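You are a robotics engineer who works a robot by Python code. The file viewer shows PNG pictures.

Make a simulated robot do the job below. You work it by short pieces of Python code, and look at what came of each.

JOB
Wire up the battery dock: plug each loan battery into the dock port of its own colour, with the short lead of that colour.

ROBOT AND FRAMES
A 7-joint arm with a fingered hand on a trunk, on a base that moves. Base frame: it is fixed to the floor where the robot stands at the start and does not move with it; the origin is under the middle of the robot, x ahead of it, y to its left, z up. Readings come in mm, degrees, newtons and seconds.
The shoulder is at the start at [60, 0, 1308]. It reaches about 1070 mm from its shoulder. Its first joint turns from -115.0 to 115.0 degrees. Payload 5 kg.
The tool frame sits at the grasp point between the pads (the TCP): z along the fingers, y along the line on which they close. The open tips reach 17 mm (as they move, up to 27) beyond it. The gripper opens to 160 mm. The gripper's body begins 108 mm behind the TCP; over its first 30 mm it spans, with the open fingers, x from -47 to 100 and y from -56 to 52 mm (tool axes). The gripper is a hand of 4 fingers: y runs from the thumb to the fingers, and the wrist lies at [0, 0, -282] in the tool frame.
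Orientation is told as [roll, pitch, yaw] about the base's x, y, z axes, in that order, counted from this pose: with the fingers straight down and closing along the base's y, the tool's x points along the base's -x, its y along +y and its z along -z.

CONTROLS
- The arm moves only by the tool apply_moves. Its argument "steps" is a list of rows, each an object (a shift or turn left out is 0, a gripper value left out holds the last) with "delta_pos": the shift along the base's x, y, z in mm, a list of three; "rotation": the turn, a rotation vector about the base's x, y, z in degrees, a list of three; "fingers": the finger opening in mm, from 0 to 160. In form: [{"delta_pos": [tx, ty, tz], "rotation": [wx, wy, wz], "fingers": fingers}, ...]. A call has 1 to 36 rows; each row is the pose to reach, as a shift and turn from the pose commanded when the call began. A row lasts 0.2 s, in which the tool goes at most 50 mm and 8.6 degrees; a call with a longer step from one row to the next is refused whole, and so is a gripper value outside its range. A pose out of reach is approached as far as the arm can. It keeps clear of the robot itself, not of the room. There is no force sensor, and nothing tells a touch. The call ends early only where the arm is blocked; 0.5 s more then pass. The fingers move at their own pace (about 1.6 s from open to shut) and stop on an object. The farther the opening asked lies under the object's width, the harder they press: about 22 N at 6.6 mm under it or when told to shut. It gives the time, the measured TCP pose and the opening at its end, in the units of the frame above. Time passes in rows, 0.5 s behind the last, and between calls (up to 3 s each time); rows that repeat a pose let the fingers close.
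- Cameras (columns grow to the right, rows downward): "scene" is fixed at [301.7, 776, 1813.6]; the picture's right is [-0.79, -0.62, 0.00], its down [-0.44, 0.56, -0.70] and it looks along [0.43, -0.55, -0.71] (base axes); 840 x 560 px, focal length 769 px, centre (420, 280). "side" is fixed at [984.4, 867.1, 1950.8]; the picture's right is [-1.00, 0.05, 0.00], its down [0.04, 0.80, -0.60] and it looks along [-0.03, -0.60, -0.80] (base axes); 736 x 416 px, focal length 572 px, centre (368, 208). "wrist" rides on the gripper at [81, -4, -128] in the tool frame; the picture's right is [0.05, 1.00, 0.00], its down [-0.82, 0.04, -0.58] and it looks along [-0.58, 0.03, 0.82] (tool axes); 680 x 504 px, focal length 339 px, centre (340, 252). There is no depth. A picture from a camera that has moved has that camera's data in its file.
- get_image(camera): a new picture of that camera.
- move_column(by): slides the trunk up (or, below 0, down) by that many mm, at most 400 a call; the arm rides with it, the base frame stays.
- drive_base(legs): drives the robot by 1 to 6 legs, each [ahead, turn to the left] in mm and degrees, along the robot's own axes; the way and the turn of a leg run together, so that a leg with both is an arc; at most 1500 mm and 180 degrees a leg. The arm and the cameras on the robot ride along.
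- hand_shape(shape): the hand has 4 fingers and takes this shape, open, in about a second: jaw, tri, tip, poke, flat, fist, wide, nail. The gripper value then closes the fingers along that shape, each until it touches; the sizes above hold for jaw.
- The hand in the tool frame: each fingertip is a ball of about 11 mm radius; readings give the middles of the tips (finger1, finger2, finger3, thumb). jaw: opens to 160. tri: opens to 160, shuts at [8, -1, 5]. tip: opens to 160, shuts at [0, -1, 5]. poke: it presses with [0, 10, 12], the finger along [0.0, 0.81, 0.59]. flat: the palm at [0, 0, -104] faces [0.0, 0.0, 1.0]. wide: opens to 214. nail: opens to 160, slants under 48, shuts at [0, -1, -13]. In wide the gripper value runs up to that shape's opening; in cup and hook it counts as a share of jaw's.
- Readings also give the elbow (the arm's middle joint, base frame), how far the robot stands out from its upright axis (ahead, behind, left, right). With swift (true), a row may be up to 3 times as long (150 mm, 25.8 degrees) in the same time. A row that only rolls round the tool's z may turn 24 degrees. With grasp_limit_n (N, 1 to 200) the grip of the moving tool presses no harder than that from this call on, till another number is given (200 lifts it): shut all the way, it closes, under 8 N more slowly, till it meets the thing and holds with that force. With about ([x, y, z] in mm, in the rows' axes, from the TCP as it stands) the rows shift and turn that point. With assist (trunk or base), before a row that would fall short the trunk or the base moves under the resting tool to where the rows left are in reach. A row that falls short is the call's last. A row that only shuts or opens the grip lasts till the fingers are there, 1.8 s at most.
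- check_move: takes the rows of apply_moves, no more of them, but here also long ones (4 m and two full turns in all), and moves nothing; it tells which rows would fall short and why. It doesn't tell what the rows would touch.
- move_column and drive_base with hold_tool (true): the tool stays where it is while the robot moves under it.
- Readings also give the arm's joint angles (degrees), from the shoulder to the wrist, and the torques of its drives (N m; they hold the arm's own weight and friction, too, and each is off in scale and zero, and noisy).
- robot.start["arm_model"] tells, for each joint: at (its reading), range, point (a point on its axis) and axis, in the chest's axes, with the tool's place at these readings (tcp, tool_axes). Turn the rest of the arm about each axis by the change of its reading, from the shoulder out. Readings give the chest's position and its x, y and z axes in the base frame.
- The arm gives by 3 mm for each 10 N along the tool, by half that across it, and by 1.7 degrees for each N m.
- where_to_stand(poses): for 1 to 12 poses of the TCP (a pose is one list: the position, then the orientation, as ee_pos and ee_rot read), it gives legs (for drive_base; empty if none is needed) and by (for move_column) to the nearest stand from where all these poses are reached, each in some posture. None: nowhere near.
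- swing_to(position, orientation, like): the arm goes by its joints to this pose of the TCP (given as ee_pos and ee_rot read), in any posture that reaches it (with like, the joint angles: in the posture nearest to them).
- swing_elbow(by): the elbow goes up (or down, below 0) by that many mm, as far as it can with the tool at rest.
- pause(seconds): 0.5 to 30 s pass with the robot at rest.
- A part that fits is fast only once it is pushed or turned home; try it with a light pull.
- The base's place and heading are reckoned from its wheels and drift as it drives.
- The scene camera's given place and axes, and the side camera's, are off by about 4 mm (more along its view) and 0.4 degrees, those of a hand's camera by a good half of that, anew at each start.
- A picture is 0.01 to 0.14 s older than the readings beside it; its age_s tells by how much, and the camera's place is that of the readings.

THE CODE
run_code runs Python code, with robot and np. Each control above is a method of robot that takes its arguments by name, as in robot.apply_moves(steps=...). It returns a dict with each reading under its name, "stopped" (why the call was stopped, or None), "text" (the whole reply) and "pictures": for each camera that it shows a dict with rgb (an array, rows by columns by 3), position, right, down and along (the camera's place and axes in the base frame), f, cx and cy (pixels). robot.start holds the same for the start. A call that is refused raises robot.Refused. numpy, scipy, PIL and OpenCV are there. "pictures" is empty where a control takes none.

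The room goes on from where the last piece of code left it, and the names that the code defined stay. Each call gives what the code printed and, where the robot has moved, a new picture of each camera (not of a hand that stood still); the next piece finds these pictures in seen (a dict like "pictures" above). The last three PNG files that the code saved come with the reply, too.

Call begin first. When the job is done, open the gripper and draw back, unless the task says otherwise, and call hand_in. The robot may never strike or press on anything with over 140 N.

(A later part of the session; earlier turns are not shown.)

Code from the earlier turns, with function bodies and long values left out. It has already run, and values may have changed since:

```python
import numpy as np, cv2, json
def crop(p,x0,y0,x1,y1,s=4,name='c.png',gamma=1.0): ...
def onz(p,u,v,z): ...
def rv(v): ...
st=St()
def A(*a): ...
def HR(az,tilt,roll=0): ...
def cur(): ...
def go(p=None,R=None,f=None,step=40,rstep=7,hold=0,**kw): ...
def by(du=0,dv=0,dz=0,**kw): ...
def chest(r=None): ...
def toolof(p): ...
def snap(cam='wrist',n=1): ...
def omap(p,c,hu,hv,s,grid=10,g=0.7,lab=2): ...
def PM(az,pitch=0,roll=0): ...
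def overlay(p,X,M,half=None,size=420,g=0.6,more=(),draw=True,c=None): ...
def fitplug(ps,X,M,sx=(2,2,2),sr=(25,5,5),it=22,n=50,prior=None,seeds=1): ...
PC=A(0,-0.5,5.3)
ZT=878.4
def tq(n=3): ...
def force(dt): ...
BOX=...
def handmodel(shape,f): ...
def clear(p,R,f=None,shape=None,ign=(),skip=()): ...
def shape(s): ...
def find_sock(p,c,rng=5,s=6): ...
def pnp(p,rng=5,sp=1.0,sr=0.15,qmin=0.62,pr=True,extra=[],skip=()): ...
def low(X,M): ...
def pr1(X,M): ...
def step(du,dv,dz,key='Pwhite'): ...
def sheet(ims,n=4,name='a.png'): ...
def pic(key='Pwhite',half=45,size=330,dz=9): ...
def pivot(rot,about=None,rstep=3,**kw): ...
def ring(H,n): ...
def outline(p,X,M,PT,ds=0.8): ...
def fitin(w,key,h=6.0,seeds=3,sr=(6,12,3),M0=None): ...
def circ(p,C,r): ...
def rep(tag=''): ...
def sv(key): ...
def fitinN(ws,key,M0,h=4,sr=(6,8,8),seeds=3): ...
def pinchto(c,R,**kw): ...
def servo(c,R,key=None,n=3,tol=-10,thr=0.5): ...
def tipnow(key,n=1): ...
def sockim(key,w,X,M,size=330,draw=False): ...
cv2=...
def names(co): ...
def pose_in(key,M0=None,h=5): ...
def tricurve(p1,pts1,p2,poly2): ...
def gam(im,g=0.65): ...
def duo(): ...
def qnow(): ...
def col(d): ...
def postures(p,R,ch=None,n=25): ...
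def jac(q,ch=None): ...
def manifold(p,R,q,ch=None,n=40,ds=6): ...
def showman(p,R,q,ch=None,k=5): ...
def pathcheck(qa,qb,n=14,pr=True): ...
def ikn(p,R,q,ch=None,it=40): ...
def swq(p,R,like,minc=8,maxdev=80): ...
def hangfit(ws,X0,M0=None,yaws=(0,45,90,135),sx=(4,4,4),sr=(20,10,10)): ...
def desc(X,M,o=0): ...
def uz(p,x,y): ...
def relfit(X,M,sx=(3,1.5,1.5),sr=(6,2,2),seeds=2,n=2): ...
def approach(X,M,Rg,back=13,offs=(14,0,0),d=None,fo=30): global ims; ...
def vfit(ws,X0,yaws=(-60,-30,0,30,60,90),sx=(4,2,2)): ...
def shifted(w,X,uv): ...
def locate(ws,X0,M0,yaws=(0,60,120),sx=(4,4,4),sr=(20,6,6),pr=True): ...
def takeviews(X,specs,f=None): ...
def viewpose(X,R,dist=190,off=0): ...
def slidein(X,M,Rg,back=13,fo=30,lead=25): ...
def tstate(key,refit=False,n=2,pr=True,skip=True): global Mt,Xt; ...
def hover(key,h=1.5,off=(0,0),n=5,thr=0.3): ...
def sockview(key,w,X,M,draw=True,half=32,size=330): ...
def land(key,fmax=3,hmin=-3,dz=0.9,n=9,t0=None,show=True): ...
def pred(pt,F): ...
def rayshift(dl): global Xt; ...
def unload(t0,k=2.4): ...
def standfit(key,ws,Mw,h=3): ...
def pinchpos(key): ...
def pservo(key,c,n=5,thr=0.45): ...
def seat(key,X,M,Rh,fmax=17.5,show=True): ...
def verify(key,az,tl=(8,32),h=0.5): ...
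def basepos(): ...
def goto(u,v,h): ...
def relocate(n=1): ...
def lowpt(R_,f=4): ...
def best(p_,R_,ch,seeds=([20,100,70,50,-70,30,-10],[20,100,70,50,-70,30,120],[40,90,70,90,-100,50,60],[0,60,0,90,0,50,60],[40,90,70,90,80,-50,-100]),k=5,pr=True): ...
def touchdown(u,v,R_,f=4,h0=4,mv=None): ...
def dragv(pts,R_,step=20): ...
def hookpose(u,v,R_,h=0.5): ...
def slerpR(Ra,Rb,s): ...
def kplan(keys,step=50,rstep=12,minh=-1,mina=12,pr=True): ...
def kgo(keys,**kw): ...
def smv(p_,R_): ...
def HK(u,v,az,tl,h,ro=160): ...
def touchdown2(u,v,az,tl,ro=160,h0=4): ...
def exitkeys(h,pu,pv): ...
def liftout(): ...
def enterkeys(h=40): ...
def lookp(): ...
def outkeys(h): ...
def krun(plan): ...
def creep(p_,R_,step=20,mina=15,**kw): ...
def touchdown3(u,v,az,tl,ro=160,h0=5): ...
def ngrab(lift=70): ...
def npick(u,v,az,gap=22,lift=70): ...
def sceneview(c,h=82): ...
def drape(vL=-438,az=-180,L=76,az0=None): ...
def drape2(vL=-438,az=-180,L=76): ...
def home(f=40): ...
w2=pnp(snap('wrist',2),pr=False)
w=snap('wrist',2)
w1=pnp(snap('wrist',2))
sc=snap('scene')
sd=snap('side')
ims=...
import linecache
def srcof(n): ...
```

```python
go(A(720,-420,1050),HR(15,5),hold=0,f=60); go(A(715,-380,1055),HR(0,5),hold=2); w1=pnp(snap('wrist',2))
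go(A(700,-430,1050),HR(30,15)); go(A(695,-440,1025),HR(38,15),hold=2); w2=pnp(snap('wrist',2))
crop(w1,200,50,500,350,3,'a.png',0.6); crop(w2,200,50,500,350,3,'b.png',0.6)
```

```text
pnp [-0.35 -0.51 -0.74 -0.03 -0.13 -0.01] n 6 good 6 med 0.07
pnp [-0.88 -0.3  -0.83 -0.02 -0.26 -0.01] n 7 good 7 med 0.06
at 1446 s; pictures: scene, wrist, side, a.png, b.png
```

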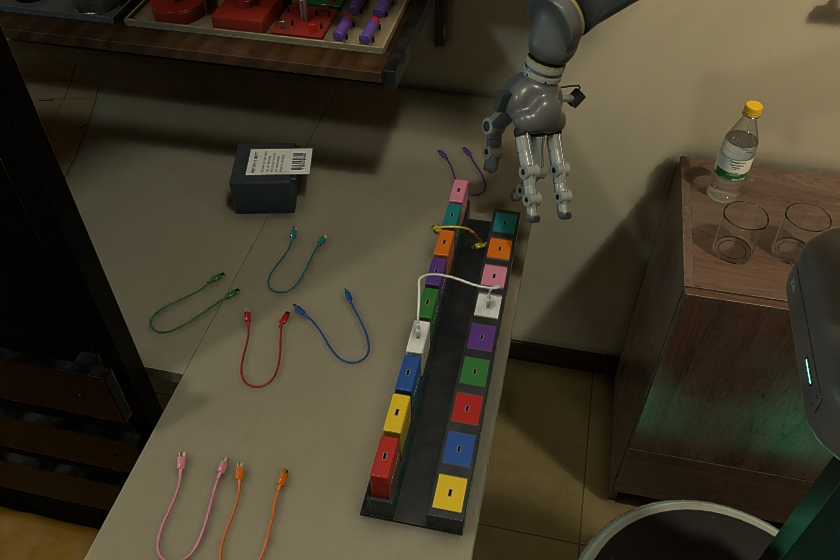

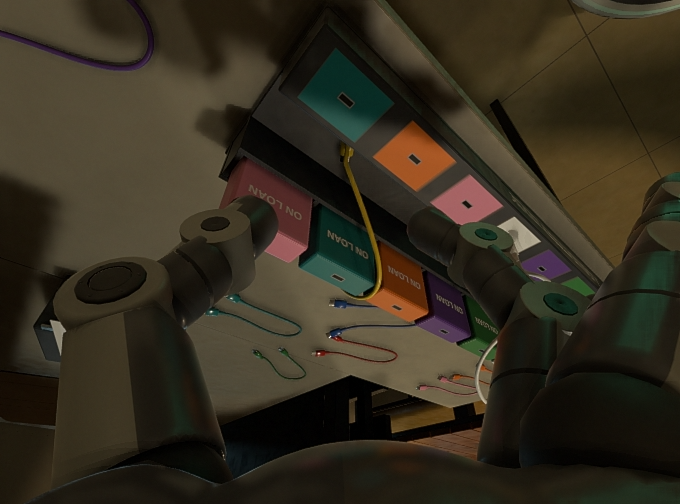

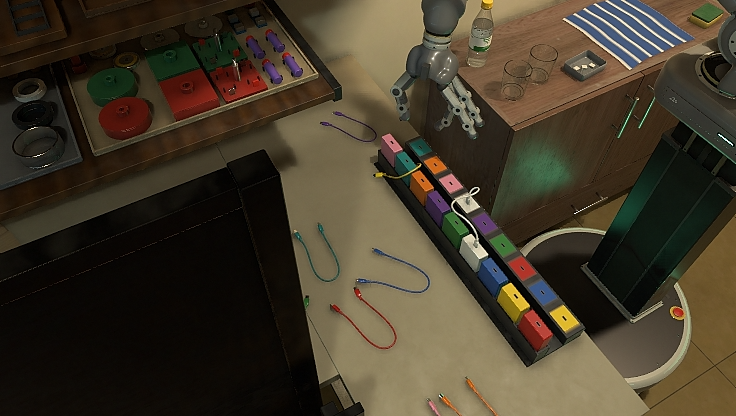

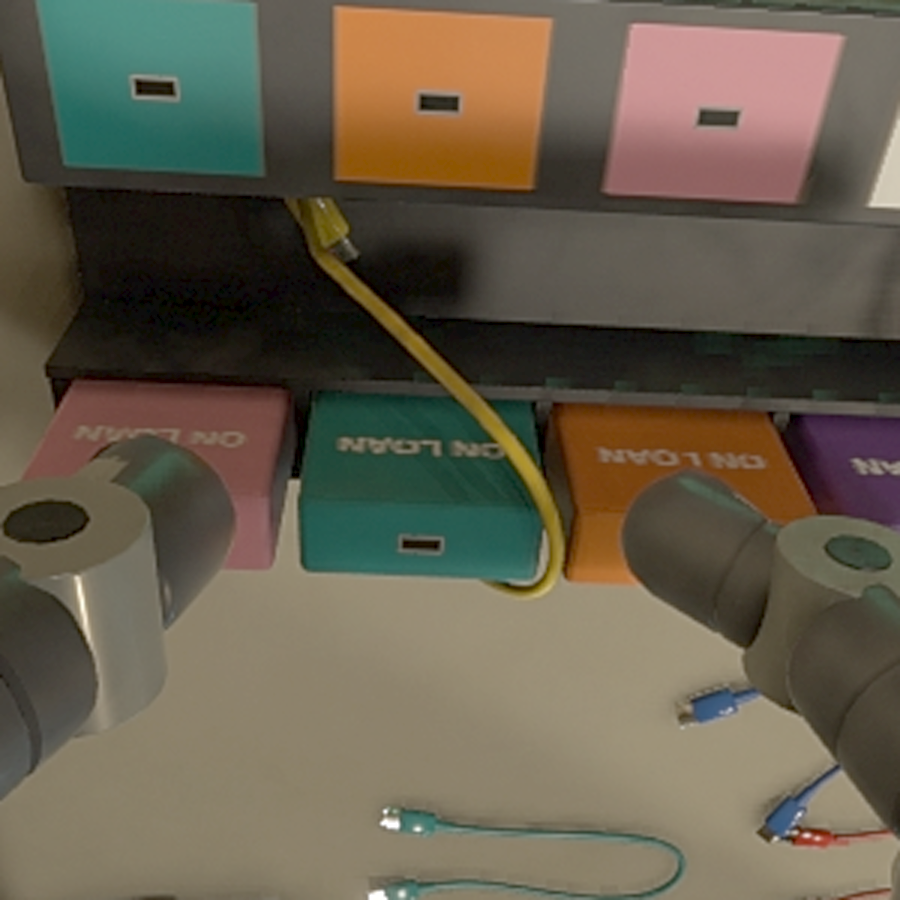

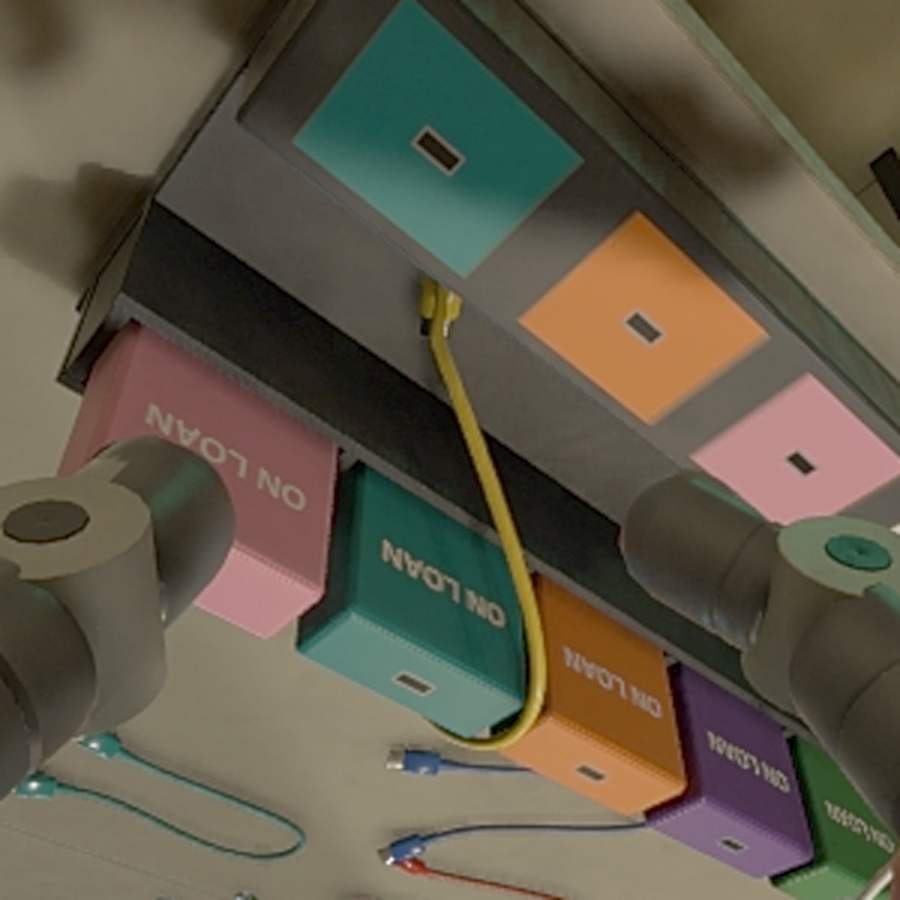

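```python
cv=lambda L,x0=200,y0=50,s=3: np.array(L,float)/s+[x0,y0]
p1=cv([(315,250),(360,290),(400,328),(450,378),(500,430),(535,485),(555,540),(548,580)])
p2=cv([(440,285),(437,335),(455,390),(480,460),(505,525),(528,600),(540,670),(530,720),(495,745),(450,735)])
C=tricurve(w1,p1,w2,p2)
best=[]
for i in (1,2,3):
  for s_ in (0,0.5):
    P=C[i]*(1-s_)+C[i+1]*s_; d=C[i+1]-C[i]; a0=np.degrees(np.arctan2(d[1],d[0]))
    for az in (20,30,40):
        for tl in (0,10,20):
            for ro in (-15,0,15):
                R_=HR(az,tl,ro); c_=min(clear(P-R_@PC,R_,14,'tip'),clear(P-R_@PC,R_,0,'tip')); best.append((c_[0],i+s_,np.round(P),round(a0),az,tl,ro,c_))
for i in (1,1.5,2,2.5,3,3.5):
    b=sorted([x for x in best if x[1]==i],key=lambda x:-x[0])[:2]
    for x in b: print(x)
```

```text
[305.   133.33] [ 728.5 -410.8  906.7] 0.01
[320.   146.67] [ 733.8 -398.1  918.9] 0.02
[333.33 159.33] [ 736.9 -387.2  933.8] 0.03
[350. 176.] [ 739.7 -374.7  953.8] 0.02
[366.67 193.33] [ 746.2 -362.7  966.1] 0.05
[378.33 211.67] [ 754.1 -354.3  976.8] 0.02
[385. 230.] [ 767.2 -348.2  980. ] 0.11
[382.67 243.33] [ 782.2 -347.6  976.8] 0.05
(-6.3, 1, array([ 734., -398.,  919.]), 74, 30, 20, 0, (-6.3, 'f1s', 'bar'))
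(-7.0, 1, array([ 734., -398.,  919.]), 74, 30, 10, 0, (-7.0, 'th', 'bats'))
(-3.5, 1.5, array([ 735., -393.,  926.]), 74, 40, 20, 15, (-3.5, 'f3nail', 'archW'))
(-5.4, 1.5, array([ 735., -393.,  926.]), 74, 20, 20, -15, (-5.4, 'th', 'holder'))
(-6.7, 2, array([ 737., -387.,  934.]), 77, 20, 20, -15, (-6.7, 'th', 'holder'))
(-8.2, 2, array([ 737., -387.,  934.]), 77, 20, 10, -15, (-8.2, 'th', 'bats'))
(-6.4, 2.5, array([ 738., -381.,  944.]), 77, 40, 20, 0, (-6.4, 'th', 'bats'))
(-7.0, 2.5, array([ 738., -381.,  944.]), 77, 30, 20, -15, (-7.0, 'th', 'bats'))
(-6.1, 3, array([ 740., -375.,  954.]), 62, 30, 20, -15, (-6.1, 'th', 'bats'))
(-7.3, 3, array([ 740., -375.,  954.]), 62, 40, 20, 0, (-7.3, 'f3', 'archW'))
(-9.0, 3.5, array([ 743., -369.,  960.]), 62, 30, 20, -15, (-9.0, 'th', 'bats'))
(-11.7, 3.5, array([ 743., -369.,  960.]), 62, 30, 10, -15, (-11.7, 'th', 'bats'))
at 1446 s; pictures: none, as the robot has not moved
```

```python
go(A(720,-420,1075),HR(20,5)); go(A(800,-370,1075),HR(-60,0)); go(A(835,-400,1040),HR(-90,0),hold=2); w1=pnp(snap('wrist',2))
go(A(830,-380,1040),HR(-150,0),hold=2); w2=pnp(snap('wrist',2))
sheet([omap(w,A(830,-400,ZT+3),70,70,4.5,grid=10,lab=2) for w in (w1,w2)],2,'a.png')
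```

```text
pnp [ 0.93  1.01 -0.12 -0.01 -0.09 -0.01] n 3 good 3 med 0.06
pnp [ 0.95  0.55 -0.1   0.06 -0.1  -0.06] n 7 good 7 med 0.02
at 1453 s; pictures: scene, wrist, side, a.png
```

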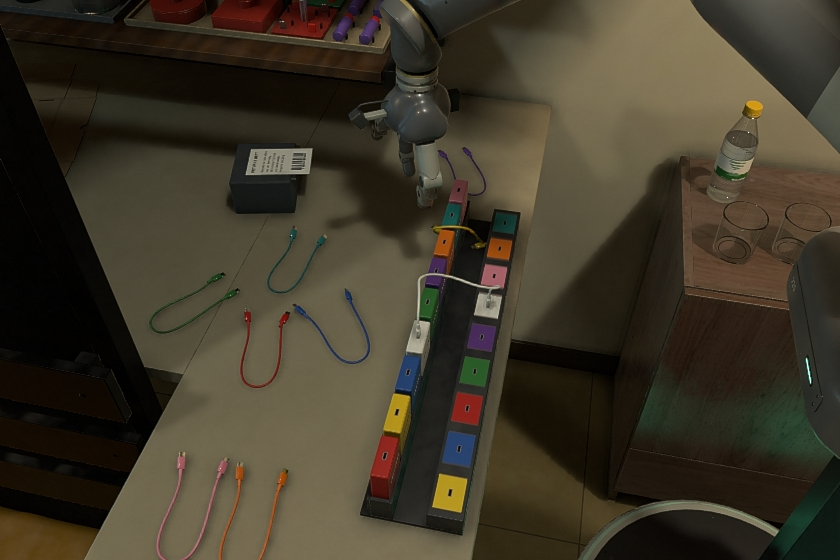

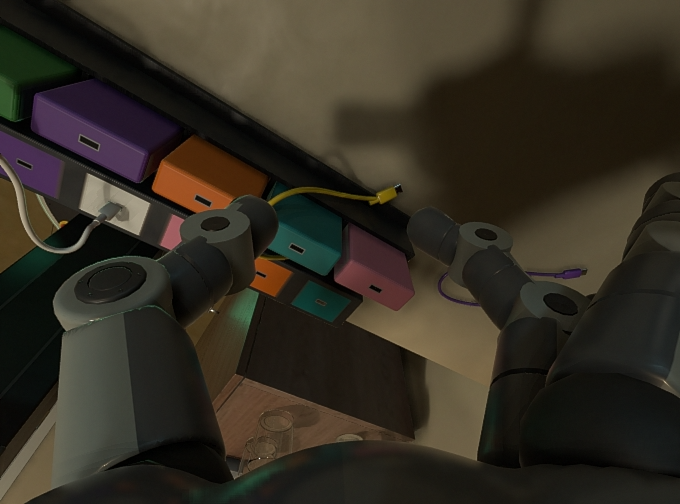

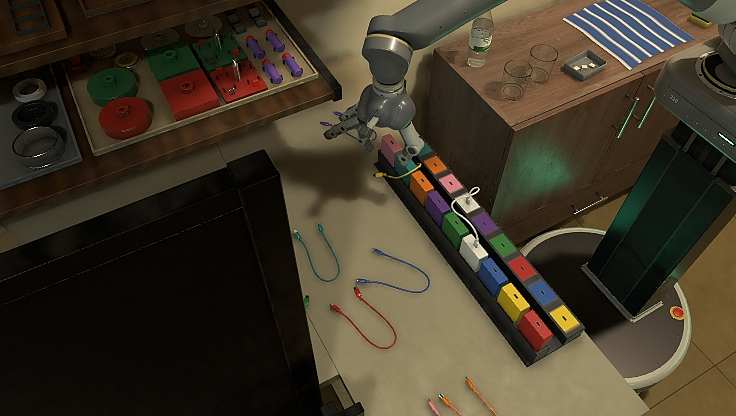

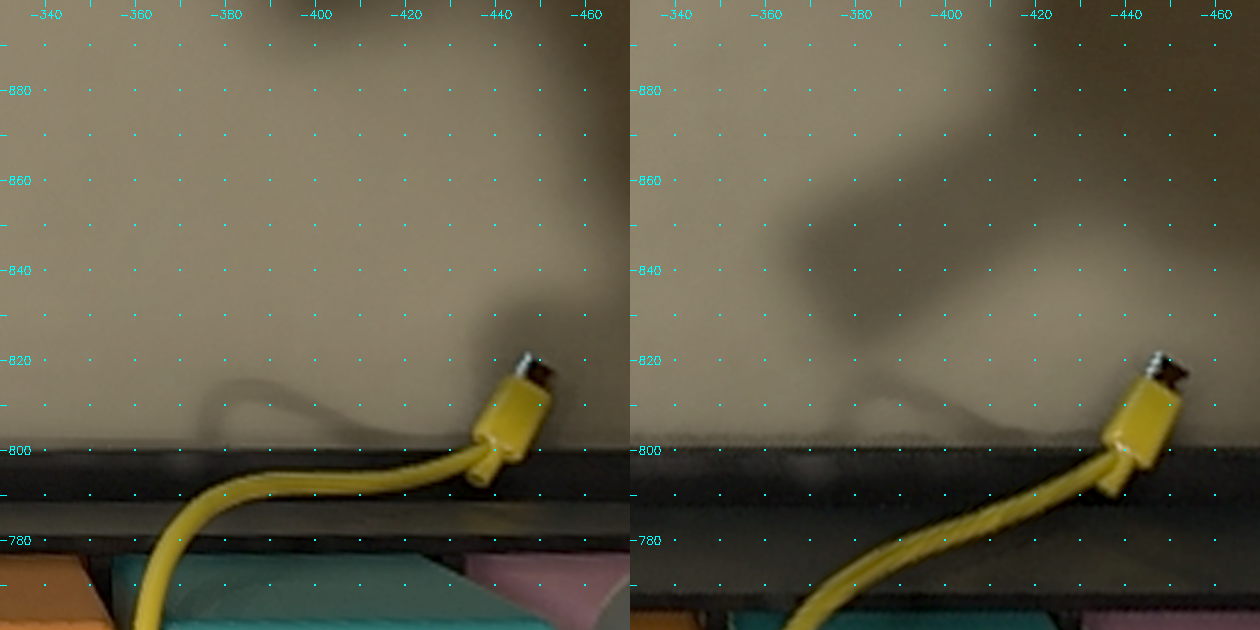

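```python
for w in (w1,w2): w['mask']=None
res=fitplug([w1,w2],A(814,-448,ZT+5),PM(-30,10,20),sx=(2,2,2),sr=(30,8,8),seeds=3)
for s,X,M in res: print(round(s,2),np.round(X,1),np.round(M[:,0],2),np.round(M[:,1],2))
s,X,M=max(res,key=lambda r:r[0])
sheet([overlay(w1,X,M,size=400),overlay(w2,X,M,size=400)],2,'a.png')
c=X-M[:,0]*7
for az in (-30,-20,-10,-210,-200):
    for tl,ro in ((0,0),(-10,0),(10,0)):
        Rh=HR(az,tl); p_=A(c[0],c[1],ZT+3)+Rh[:,1]*1.2
        print(az,tl,clear(p_,Rh,20,'nail',ign=('table','plate')),clear(p_,Rh,20,'nail',ign=('table',)))
```

```text
0.7 [ 812.4 -448.5  880.1] [ 0.73 -0.61 -0.32] [0.68 0.7  0.23]
0.7 [ 812.5 -448.3  880.3] [ 0.73 -0.61 -0.32] [0.68 0.7  0.23]
0.7 [ 812.8 -447.7  882. ] [ 0.73 -0.6  -0.33] [0.68 0.69 0.23]
-30 0 (-15.6, 'th', 'holder') (-15.6, 'th', 'holder')
-30 -10 (-25.3, 'wrist', 'shelf') (-25.3, 'wrist', 'shelf')
-30 10 (-18.9, 'th', 'holder') (-18.9, 'th', 'holder')
-20 0 (-9.6, 'th', 'holder') (-9.6, 'th', 'holder')
-20 -10 (-28.5, 'wrist', 'shelf') (-28.5, 'wrist', 'shelf')
-20 10 (-16.4, 'f1', 'bats') (-16.4, 'f1', 'bats')
-10 0 (-10.1, 'f1', 'bats') (-10.1, 'f1', 'bats')
-10 -10 (-28.8, 'wrist', 'shelf') (-28.8, 'wrist', 'shelf')
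-10 10 (-23.9, 'f1', 'bats') (-23.9, 'f1', 'bats')
-210 0 (-12.7, 'f2', 'holder') (-12.7, 'f2', 'holder')
-210 -10 (-14.3, 'f2', 'holder') (-14.3, 'f2', 'holder')
-210 10 (-24.1, 'wrist', 'shelf') (-24.1, 'wrist', 'shelf')
-200 0 (-8.9, 'f3', 'bats') (-8.9, 'f3', 'bats')
-200 -10 (-10.8, 'f2', 'holder') (-10.8, 'f2', 'holder')
-200 10 (-27.8, 'wrist', 'shelf') (-27.8, 'wrist', 'shelf')
at 1453 s; pictures: a.png
```

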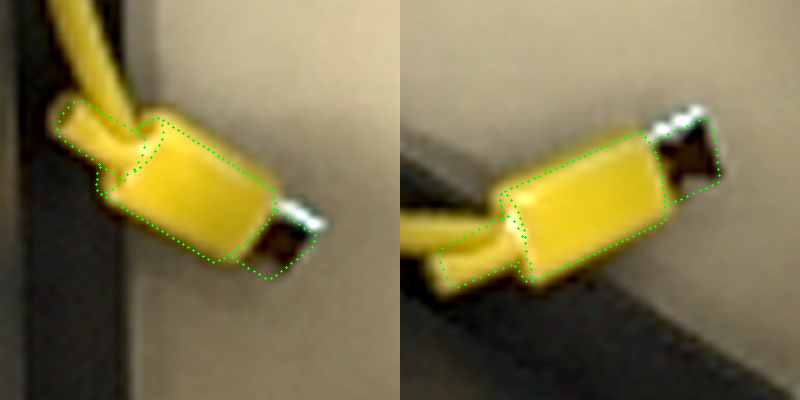

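```python
def colmask(rgb,col):
    h=cv2.cvtColor(rgb,cv2.COLOR_RGB2HSV).astype(int); H,S_,V=h[...,0],h[...,1],h[...,2]
    rg={'yellow':(18,34,150,50),'blue':(100,122,130,30),'red':(172,186,150,40),'green':(50,78,120,25),'purple':(125,150,100,25),'pink':(160,184,60,70),'orange':(5,17,170,60),'teal':(78,98,110,25)}[col]
    Hh=np.where(H<10,H+180,H) if rg[1]>180 else H
    return (Hh>=rg[0])&(Hh<=rg[1])&(S_>=rg[2])&(V>=rg[3])
crop(w1,230,100,480,350,4,'a.png',0.6); crop(w2,230,100,480,350,4,'b.png',0.6)
```

```text
at 1453 s; pictures: a.png, b.png
```

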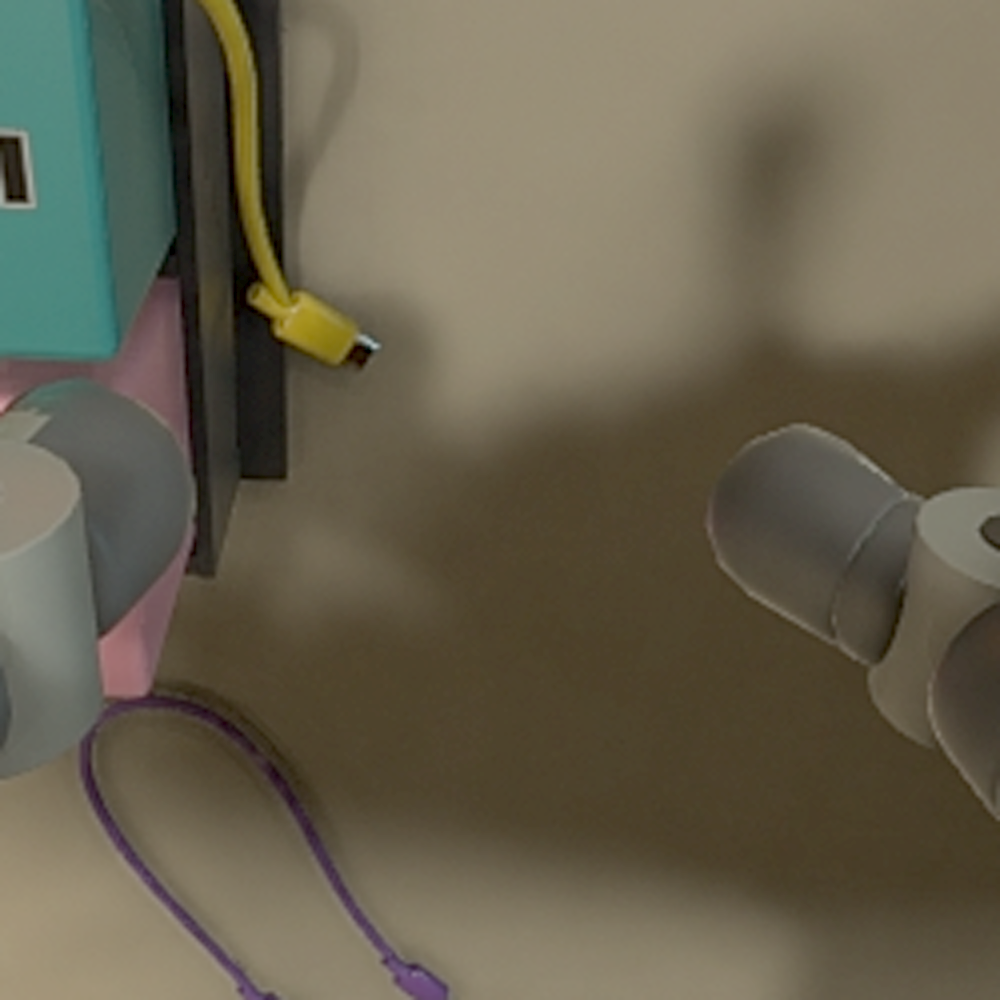

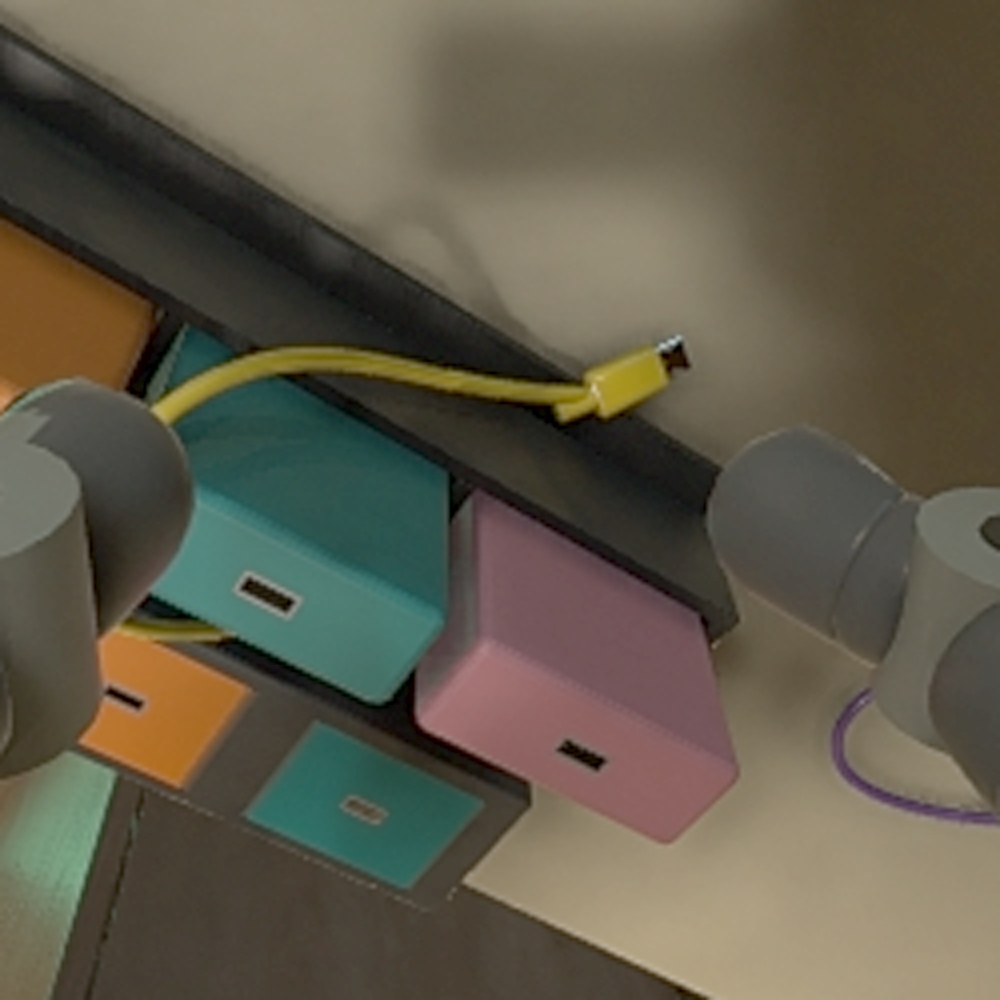

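```python
crop(w1,180,20,380,220,4,'a.png',0.6)
ym=colmask(w1['rgb'],'yellow'); ys,xs=np.nonzero(ym[:175,:330]); 
poly=[]
for y in range(172,int(ys.min()),-5):
    xx=xs[ys==y]
    if len(xx): poly.append((xx.mean()+.5,y+.5))
print(np.round(poly))
p2=cv([(160,415),(200,385),(250,365),(310,356),(370,363),(440,378),(520,393)],230,100,4)
C=tricurve(w2,p2,w1,np.array(poly))
```

```text
[[300. 172.]
 [298. 168.]
 [296. 162.]
 [294. 158.]
 [223. 152.]
 [230. 148.]
 [235. 142.]
 [239. 138.]
 [248. 132.]
 [240. 128.]
 [252. 122.]
 [243. 118.]
 [233. 112.]
 [233. 108.]
 [232. 102.]
 [237.  98.]
 [235.  92.]
 [233.  88.]
 [232.  82.]
 [230.  78.]
 [ 52.  68.]
 [ 52.  62.]
 [ 36.  58.]
 [ 55.  52.]
 [ 56.  48.]
 [ 33.  42.]
 [ 32.  38.]
 [ 31.  32.]
 [ 14.  28.]]
[270.   203.75] [ 754.9 -356.3  909.5] 1.35
[280.   196.25] [ 739.9 -364.6  858.1] 0.79
[292.5  191.25] [ 653.5 -396.9  647.5] 0.02
[307.5 189. ] [ 987.1 -302.2 1376.2] 0.04
[322.5  190.75] [1028.9 -271.  1487.6] 0.03
[340.  194.5] [ 694.3 -464.7  654.8] 0.0
[360.   198.25] [ 756.5 -453.9  789.6] 0.0
at 1453 s; pictures: a.png
```

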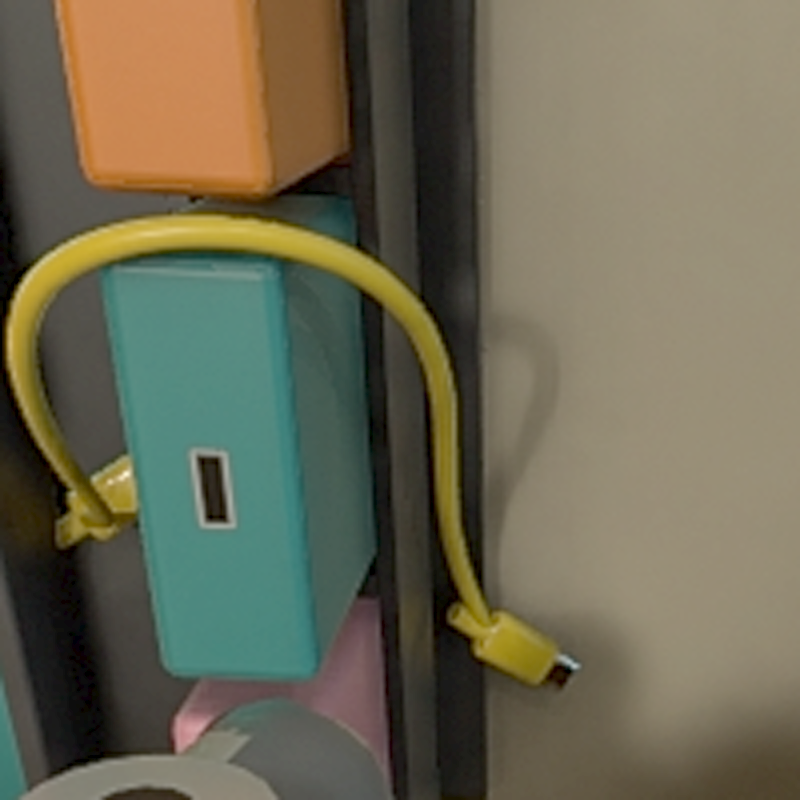

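```python
poly=cv([(485,620),(460,560),(447,500),(445,430),(435,360),(405,305),(350,262),(280,238),(200,232),(120,238),(50,270)],180,20,4)
C=tricurve(w2,p2,w1,poly)
best=[]
for i in (0,1,2,3):
  for s_ in (0,0.5):
    P=C[i]*(1-s_)+C[i+1]*s_; d=C[i+1]-C[i]; d/=np.linalg.norm(d)
    for az in (-20,-35,-50,-65,-80,-200,-215,-230):
        for tl in (-10,0,10):
            for ro in (-15,0,15):
                R_=HR(az,tl,ro)
                if abs(R_[:,1]@d)>0.35: continue
                c_=min(clear(P-R_@PC,R_,16,'tip'),clear(P-R_@PC,R_,0,'tip')); best.append((c_[0],i+s_,np.round(P),np.round(d,2),az,tl,ro,c_))
for i in (0,0.5,1,1.5,2,2.5,3,3.5):
    b=sorted([x for x in best if x[1]==i],key=lambda x:-x[0])[:2]
    for x in b: print(x)
```

```text
[270.   203.75] [ 779.2 -351.6  953.2] 0.03
[280.   196.25] [ 758.4 -360.4  894.2] 0.01
[292.5  191.25] [ 797.1 -360.2  955. ] 0.01
[307.5 189. ] [ 799.3 -369.7  944. ] 0.07
[322.5  190.75] [ 798.7 -382.   931.4] 0.08
[340.  194.5] [ 796.7 -399.   914.5] 0.02
[360.   198.25] [ 798.3 -418.4  902.5] 0.04
(-16.5, 0, array([ 779., -352.,  953.]), array([-0.33, -0.14, -0.93]), -80, -10, 15, (-16.5, 'th', 'bats'))
(-16.5, 0, array([ 779., -352.,  953.]), array([-0.33, -0.14, -0.93]), -80, 0, 15, (-16.5, 'th', 'bats'))
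(-19.4, 0.5, array([ 769., -356.,  924.]), array([-0.33, -0.14, -0.93]), -80, 0, 15, (-19.4, 'f2', 'holder'))
(-19.5, 0.5, array([ 769., -356.,  924.]), array([-0.33, -0.14, -0.93]), -80, -10, 15, (-19.5, 'f2', 'holder'))
(-21.7, 1, array([ 758., -360.,  894.]), array([0.54, 0.  , 0.84]), -200, 0, -15, (-21.7, 'f1s', 'holder'))
(-24.1, 1, array([ 758., -360.,  894.]), array([0.54, 0.  , 0.84]), -200, -10, -15, (-24.1, 'f1s', 'holder'))
(-21.0, 1.5, array([ 778., -360.,  925.]), array([0.54, 0.  , 0.84]), -200, 10, 15, (-21.0, 'f2', 'holder'))
(-21.0, 1.5, array([ 778., -360.,  925.]), array([0.54, 0.  , 0.84]), -230, -10, -15, (-21.0, 'f2', 'holder'))
(-18.1, 2, array([ 797., -360.,  955.]), array([ 0.15, -0.65, -0.75]), -35, -10, 15, (-18.1, 'th', 'bats'))
(-18.2, 2, array([ 797., -360.,  955.]), array([ 0.15, -0.65, -0.75]), -65, 10, -15, (-18.2, 'th', 'bats'))
(-17.0, 2.5, array([ 798., -365.,  949.]), array([ 0.15, -0.65, -0.75]), -35, -10, 15, (-17.0, 'th', 'bats'))
(-17.6, 2.5, array([ 798., -365.,  949.]), array([ 0.15, -0.65, -0.75]), -50, -10, 0, (-17.6, 'th', 'bats'))
(-21.0, 3, array([ 799., -370.,  944.]), array([-0.03, -0.7 , -0.72]), -230, 0, 15, (-21.0, 'f2', 'bats'))
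(-21.0, 3, array([ 799., -370.,  944.]), array([-0.03, -0.7 , -0.72]), -230, 10, 15, (-21.0, 'f2', 'bats'))
(-20.7, 3.5, array([ 799., -376.,  938.]), array([-0.03, -0.7 , -0.72]), -230, 10, 15, (-20.7, 'f2', 'bats'))
(-21.3, 3.5, array([ 799., -376.,  938.]), array([-0.03, -0.7 , -0.72]), -230, 0, 15, (-21.3, 'f2', 'bats'))
at 1453 s; pictures: none, as the robot has not moved
```

```python
Cf=np.array([[733.8,-398.1,918.9],[736.9,-387.2,933.8],[739.7,-374.7,953.8],[746.2,-362.7,966.1]])
best=[]
for s_ in (0.5,1,1.5,2):
    i=int(s_); fr=s_-i; P=Cf[i]*(1-fr)+Cf[i+1]*fr; d=Cf[2]-Cf[0]; d/=np.linalg.norm(d)
    for az in (-190,-180,-170,-160,-150):
        for tl in (-35,-25,-15,0):
            for ro in (-30,-20,-10,0,10,20,30):
                R_=HR(az,tl,ro)
                if abs(R_[:,1]@d)>0.45: continue
                c_=min(clear(P-R_@PC,R_,16,'tip'),clear(P-R_@PC,R_,0,'tip')); best.append((c_[0],s_,np.round(P),round(R_[:,1]@d,2),az,tl,ro,c_))
for i in (0.5,1,1.5,2):
    b=sorted([x for x in best if x[1]==i],key=lambda x:-x[0])[:4]
    for x in b: print(x)
```

```text
(-4.2, 0.5, array([ 735., -393.,  926.]), np.float64(-0.3), -180, -15, -30, (-4.2, 'f1s', 'bats'))
(-5.0, 0.5, array([ 735., -393.,  926.]), np.float64(-0.12), -170, -35, -30, (-5.0, 'f2nail', 'holder'))
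(-5.0, 0.5, array([ 735., -393.,  926.]), np.float64(-0.37), -160, -15, -10, (-5.0, 'f2', 'holder'))
(-5.2, 0.5, array([ 735., -393.,  926.]), np.float64(-0.34), -170, -15, -20, (-5.2, 'f1s', 'bats'))
(-3.4, 1, array([ 737., -387.,  934.]), np.float64(-0.24), -180, -25, -30, (-3.4, 'f2nail', 'holder'))
(-3.6, 1, array([ 737., -387.,  934.]), np.float64(-0.3), -180, -15, -30, (-3.6, 'f2', 'holder'))
(-4.6, 1, array([ 737., -387.,  934.]), np.float64(-0.18), -180, -35, -30, (-4.6, 'f2nail', 'holder'))
(-5.7, 1, array([ 737., -387.,  934.]), np.float64(-0.26), -170, -35, -20, (-5.7, 'f3s', 'holder'))
(-1.2, 1.5, array([ 738., -381.,  944.]), np.float64(-0.24), -190, -35, -30, (-1.2, 'f1s', 'bats'))
(-3.6, 1.5, array([ 738., -381.,  944.]), np.float64(-0.3), -190, -25, -30, (-3.6, 'f1s', 'bats'))
(-3.8, 1.5, array([ 738., -381.,  944.]), np.float64(-0.36), -190, -15, -30, (-3.8, 'f1s', 'bats'))
(-4.2, 1.5, array([ 738., -381.,  944.]), np.float64(-0.44), -170, -15, -10, (-4.2, 'f1s', 'bats'))
(2.6, 2, array([ 740., -375.,  954.]), np.float64(-0.24), -190, -35, -30, (2.6, 'f2nail', 'bats'))
(2.2, 2, array([ 740., -375.,  954.]), np.float64(-0.3), -190, -25, -30, (2.2, 'f1s', 'bats'))
(2.0, 2, array([ 740., -375.,  954.]), np.float64(-0.32), -180, -35, -20, (2.0, 'f2nail', 'bats'))
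(1.3, 2, array([ 740., -375.,  954.]), np.float64(-0.36), -190, -35, -20, (1.3, 'f1s', 'bats'))
at 1453 s; pictures: none, as the robot has not moved
```

```python
c=A(809.5,-446,ZT+3)
best=[]
for az in (-210,-200,-190,-180,-170):
    for lu in (0,5,10,15):
        for lv in (0,5,10,15):
            Rh=rv([-lv,0,0])@rv([0,lu,0])@HR(az,0)
            p_=c-Rh@A(0,-1.2,0)
            c_=min(clear(p_,Rh,22,'nail',ign=('table','plate')),clear(p_,Rh,8,'nail',ign=('table','plate'))); best.append((c_[0],az,lu,lv,c_,np.round(-Rh[:,2],2)))
for x in sorted(best,key=lambda x:-x[0])[:12]: print(x)
hm=handmodel('nail',20); P_,nm_=hm[0],np.array(hm[1])
for n in dict.fromkeys(nm_):
    k=nm_==n; print(n,k.sum(),np.round(P_[k].min(0)),np.round(P_[k].max(0)))
```

```text
(0.3, -180, 5, 5, (0.3, 'f3', 'bats'), array([0.09, 0.09, 0.99]))
(-0.2, -180, 0, 0, (-0.2, 'f3', 'bats'), array([-0., -0.,  1.]))
(-0.7, -170, 10, 10, (-0.7, 'th', 'plate'), array([0.17, 0.17, 0.97]))
(-0.8, -180, 10, 10, (-0.8, 'thnail', 'table'), array([0.17, 0.17, 0.97]))
(-0.8, -170, 15, 10, (-0.8, 'wrist', 'shelf'), array([0.26, 0.17, 0.95]))
(-1.2, -180, 15, 10, (-1.2, 'thnail', 'table'), array([0.26, 0.17, 0.95]))
(-1.6, -190, 15, 10, (-1.6, 'thnail', 'table'), array([0.26, 0.17, 0.95]))
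(-1.6, -180, 5, 10, (-1.6, 'f3', 'bats'), array([0.09, 0.17, 0.98]))
(-1.9, -180, 0, 5, (-1.9, 'f3', 'bats'), array([-0.  ,  0.09,  1.  ]))
(-1.9, -170, 15, 15, (-1.9, 'thnail', 'table'), array([0.26, 0.25, 0.93]))
(-2.2, -180, 10, 15, (-2.2, 'th', 'table'), array([0.17, 0.25, 0.95]))
(-2.2, -170, 10, 15, (-2.2, 'th', 'plate'), array([0.17, 0.25, 0.95]))
f2 15 [   0.   21. -112.   10.] [  0.  71. -12.  14.]
f2nail 2 [-5. 13. -0.  1.] [ 5. 13. -0.  1.]
th 15 [   0.  -70. -115.   12.] [  0. -23. -14.  16.]
thnail 2 [ -5. -14.  -0.   1.] [  5. -14.  -0.   1.]
f1 15 [  30.   30. -112.   10.] [ 30. 124. -15.  14.]
f1nail 2 [ 25. 137. -11.   1.] [ 35. 137. -11.   1.]
f3 15 [ -30.   30. -112.   10.] [-30. 124. -15.  14.]
f3nail 2 [-35. 137. -11.   1.] [-25. 137. -11.   1.]
body 9 [ -50.  -22. -155.   18.] [  18.   22. -135.   33.]
neck 3 [   0.    0. -230.   40.] [   0.    0. -175.   48.]
wrist 1 [   0.    0. -275.   62.] [   0.    0. -275.   62.]
cam 3 [  50.   -4. -140.   13.] [  84.   -4. -131.   20.]
at 1453 s; pictures: none, as the robot has not moved
```

```python
def clear2(p,R,f,shp,drop=('table','plate')):
    sv={k:BOX.pop(k) for k in drop}
    try: return clear(p,R,f,shp)
    finally: BOX.update(sv)
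for az,lu,lv in [(-180,10,7),(-175,10,7),(-180,8,6),(-185,12,8),(-175,8,5)]:
    Rh=rv([-lv,0,0])@rv([0,lu,0])@HR(az,0); p_=c-Rh@A(0,-1.2,0)
    print(az,lu,lv,clear2(p_,Rh,22,'nail'),clear2(p_+A(0,0,40),Rh,22,'nail'),clear2(p_,Rh,8,'nail'),clear2(p_,Rh,22,'nail',('table','plate','shelf')))
print(qnow(),chest()[0])
```

```text
-180 10 7 (-6.2, 'wrist', 'shelf') (-6.2, 'wrist', 'shelf') (-6.2, 'wrist', 'shelf') (4.9, 'f3', 'bats')
-175 10 7 (-6.3, 'wrist', 'shelf') (-6.3, 'wrist', 'shelf') (-6.3, 'wrist', 'shelf') (5.6, 'th', 'holder')
-180 8 6 (-4.3, 'wrist', 'shelf') (-4.3, 'wrist', 'shelf') (-4.3, 'wrist', 'shelf') (2.6, 'f3', 'bats')
-185 12 8 (-6.3, 'wrist', 'shelf') (-6.3, 'wrist', 'shelf') (-6.3, 'wrist', 'shelf') (3.7, 'f3', 'bats')
-175 8 5 (-7.8, 'wrist', 'shelf') (-7.8, 'wrist', 'shelf') (-7.8, 'wrist', 'shelf') (4.7, 'th', 'holder')
[23.5, 54.0, -5.3, 73.0, -11.1, 62.2, 13.3] [ 166.33  -80.29 1330.88]
at 1453 s; pictures: none, as the robot has not moved
```

```python
Rh=rv([-11,0,0])@rv([0,9,0])@HR(-177,0); p_=c-Rh@A(0,-1.2,0)
print(clear2(p_,Rh,22,'nail'),clear2(p_,Rh,8,'nail'))
ims=[]
go(A(830,-400,1040),HR(-177,0)); shape('nail')
go(p_-Rh[:,2]*90+A(8,0,0),Rh,f=22,hold=1)
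go(p_-Rh[:,2]*14,Rh,hold=2,tol=2,step=15)
w=pnp(snap('wrist',2)); tp,tR=toolof(w); print(tp-cur()[0])
s,X,M=max(fitplug([w,w1,w2],X,M,sx=(1,1,1),sr=(8,4,4),seeds=1),key=lambda r:r[0]); print(np.round(X,1),np.round(M[:,0],2))
ims.append(gam(cv2.resize(w['rgb'][110:310,240:440],None,fx=3,fy=3))); sheet(ims,1,'a.png')
```

```text
(5.5, 'f3', 'bats') (5.5, 'f3', 'bats')
pnp: no sockets
[-1.27  1.44  0.06]
[ 813.5 -445.2  886.8] [ 0.71 -0.62 -0.32]
at 1459 s; pictures: scene, wrist, side, a.png
```

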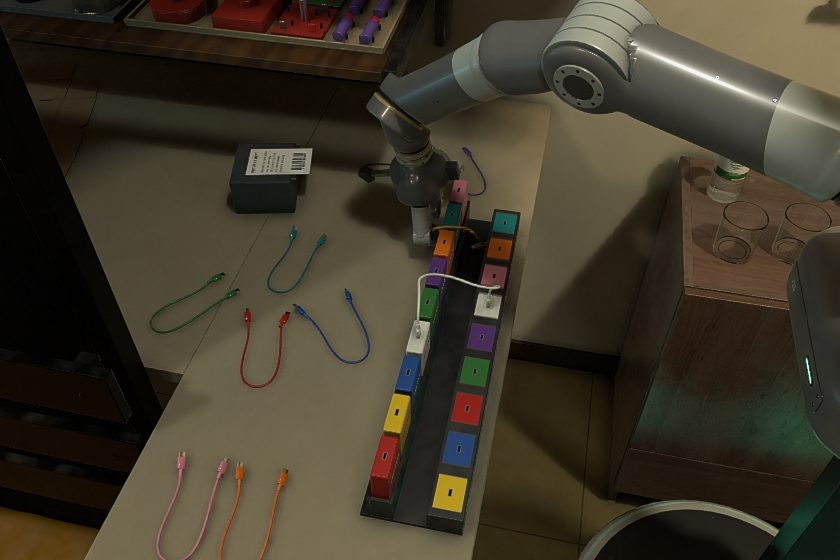

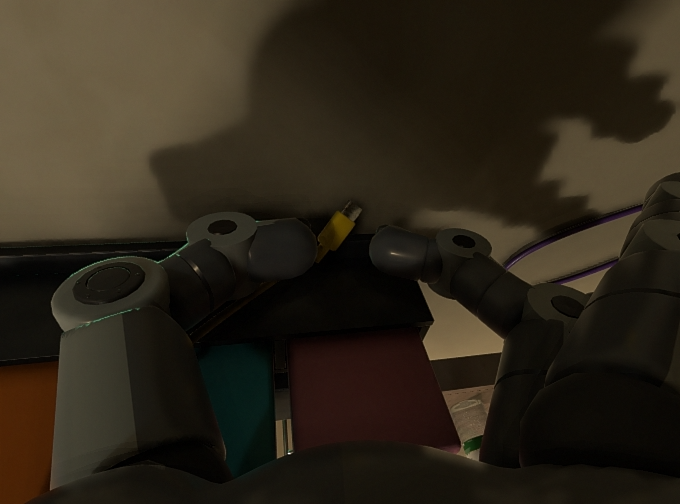

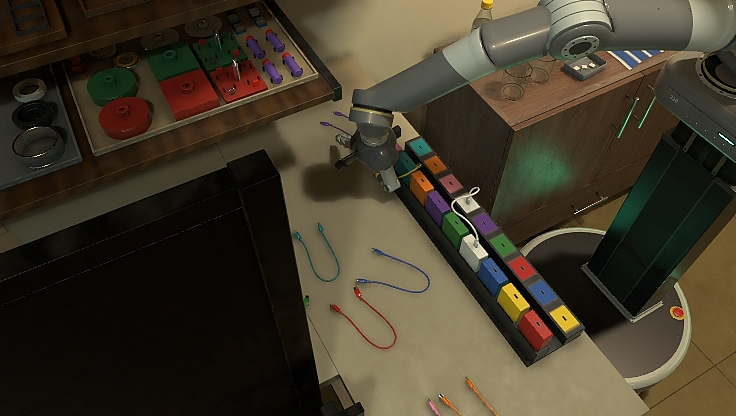

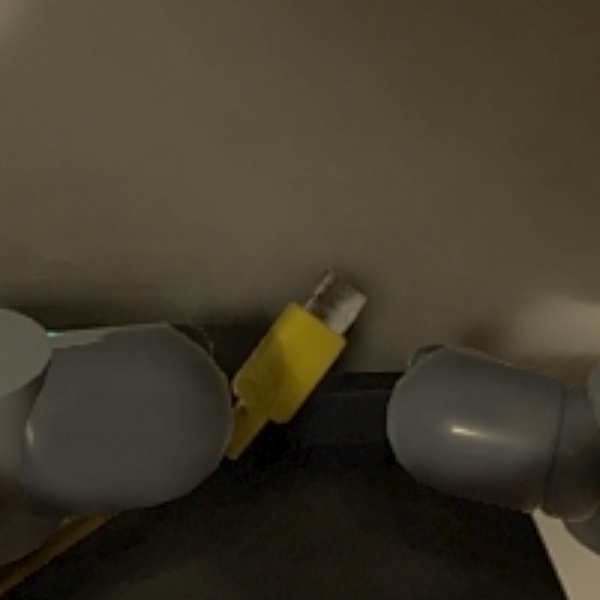

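```python
pc_=onz(w,337,229,884); print(pc_, 'tool',tp)
tgt=A(pc_[0]+2.5,pc_[1]-1,ZT+5)-Rh@A(0,-1.2,0)-(tp-cur()[0])*A(1,1,0)
print(tgt,p_)
go(tgt,Rh,f=20,hold=1,tol=-10); t0=tq(3)
for i in range(4):
    by(0,0,-1.0,hold=1,tol=-10); F=force(tq(3)-t0); print(np.round(F,1),cur()[0][2]-ZT)
    if F[2]>1.5: break
ims=[]; w=snap('wrist',2); ims.append(gam(cv2.resize(w['rgb'][130:290,260:420],None,fx=2.06,fy=2.06)))
go(f=0,hold=5,tol=-20,grasp_limit_n=5); print('gap',st.r['finger_gap'])
by(6,0,16,step=8,tol=-20); by(20,5,20,step=12,tol=-10,hold=1); print('gap',st.r['finger_gap'])
w=snap('wrist',2); ims.append(gam(cv2.resize(w['rgb'][130:290,260:420],None,fx=2.06,fy=2.06))); sheet(ims,2)
```

```text
[ 804.75 -441.55  884.  ] tool [ 810.49 -443.1   895.25]
[ 808.58 -445.17  883.62] [ 809.56 -447.18  881.62]
[0.3 0.  1.3] 4.219012926302071
[ 1.5 -0.1  2.6] 3.219012926302071
gap 4.3
gap 2.3
at 1467 s; pictures: scene, wrist, side, a.png
```

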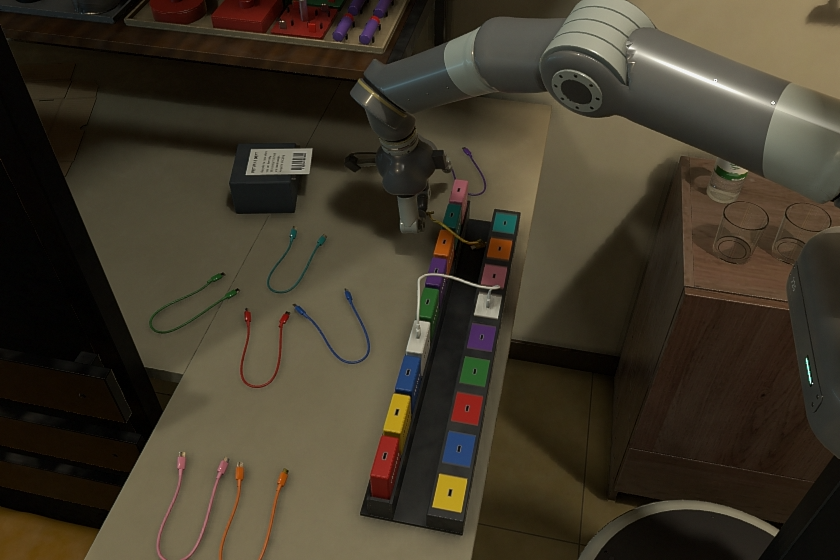

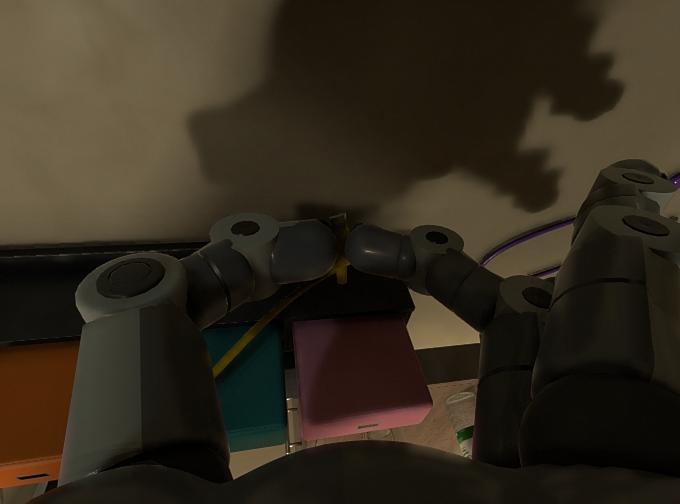

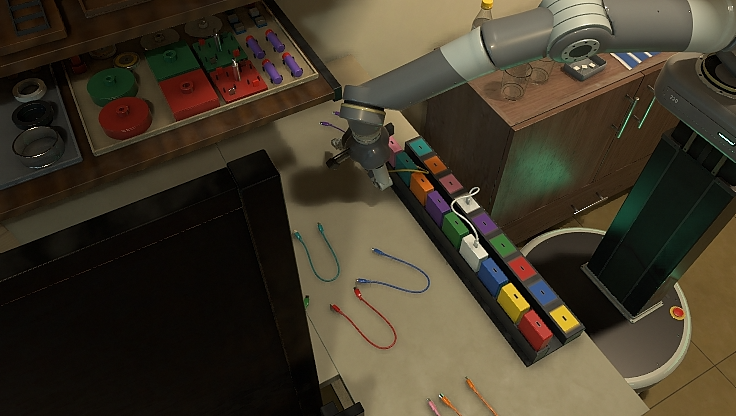

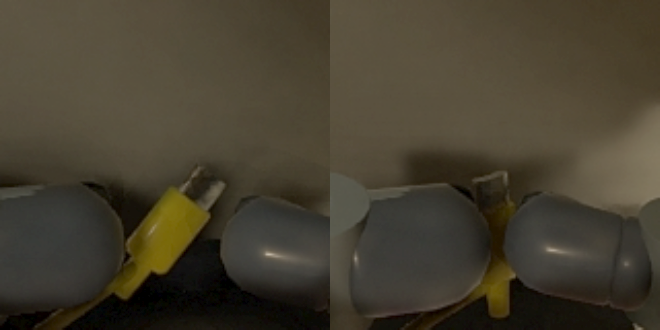

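```python
ims=[]
t0=tq(2)
go(A(830,-390,990),HR(-177,0),step=15,tol=0); go(A(810,-352,1060),HR(-177,0),step=15,hold=1); sceneview(A(780,-350,1000),70); print(st.r['finger_gap'])
go(A(785,-350,1130),HR(-177,0),step=15,hold=1); sceneview(A(780,-350,1000),70); print(st.r['finger_gap'])
go(A(770,-350,1230),HR(-177,0),step=15,hold=3); sceneview(A(780,-350,1060),90); print(st.r['finger_gap'])
sheet(ims,3)
```

```text
2.3
2.3
2.3
at 1476 s; pictures: scene, wrist, side, a.png
```

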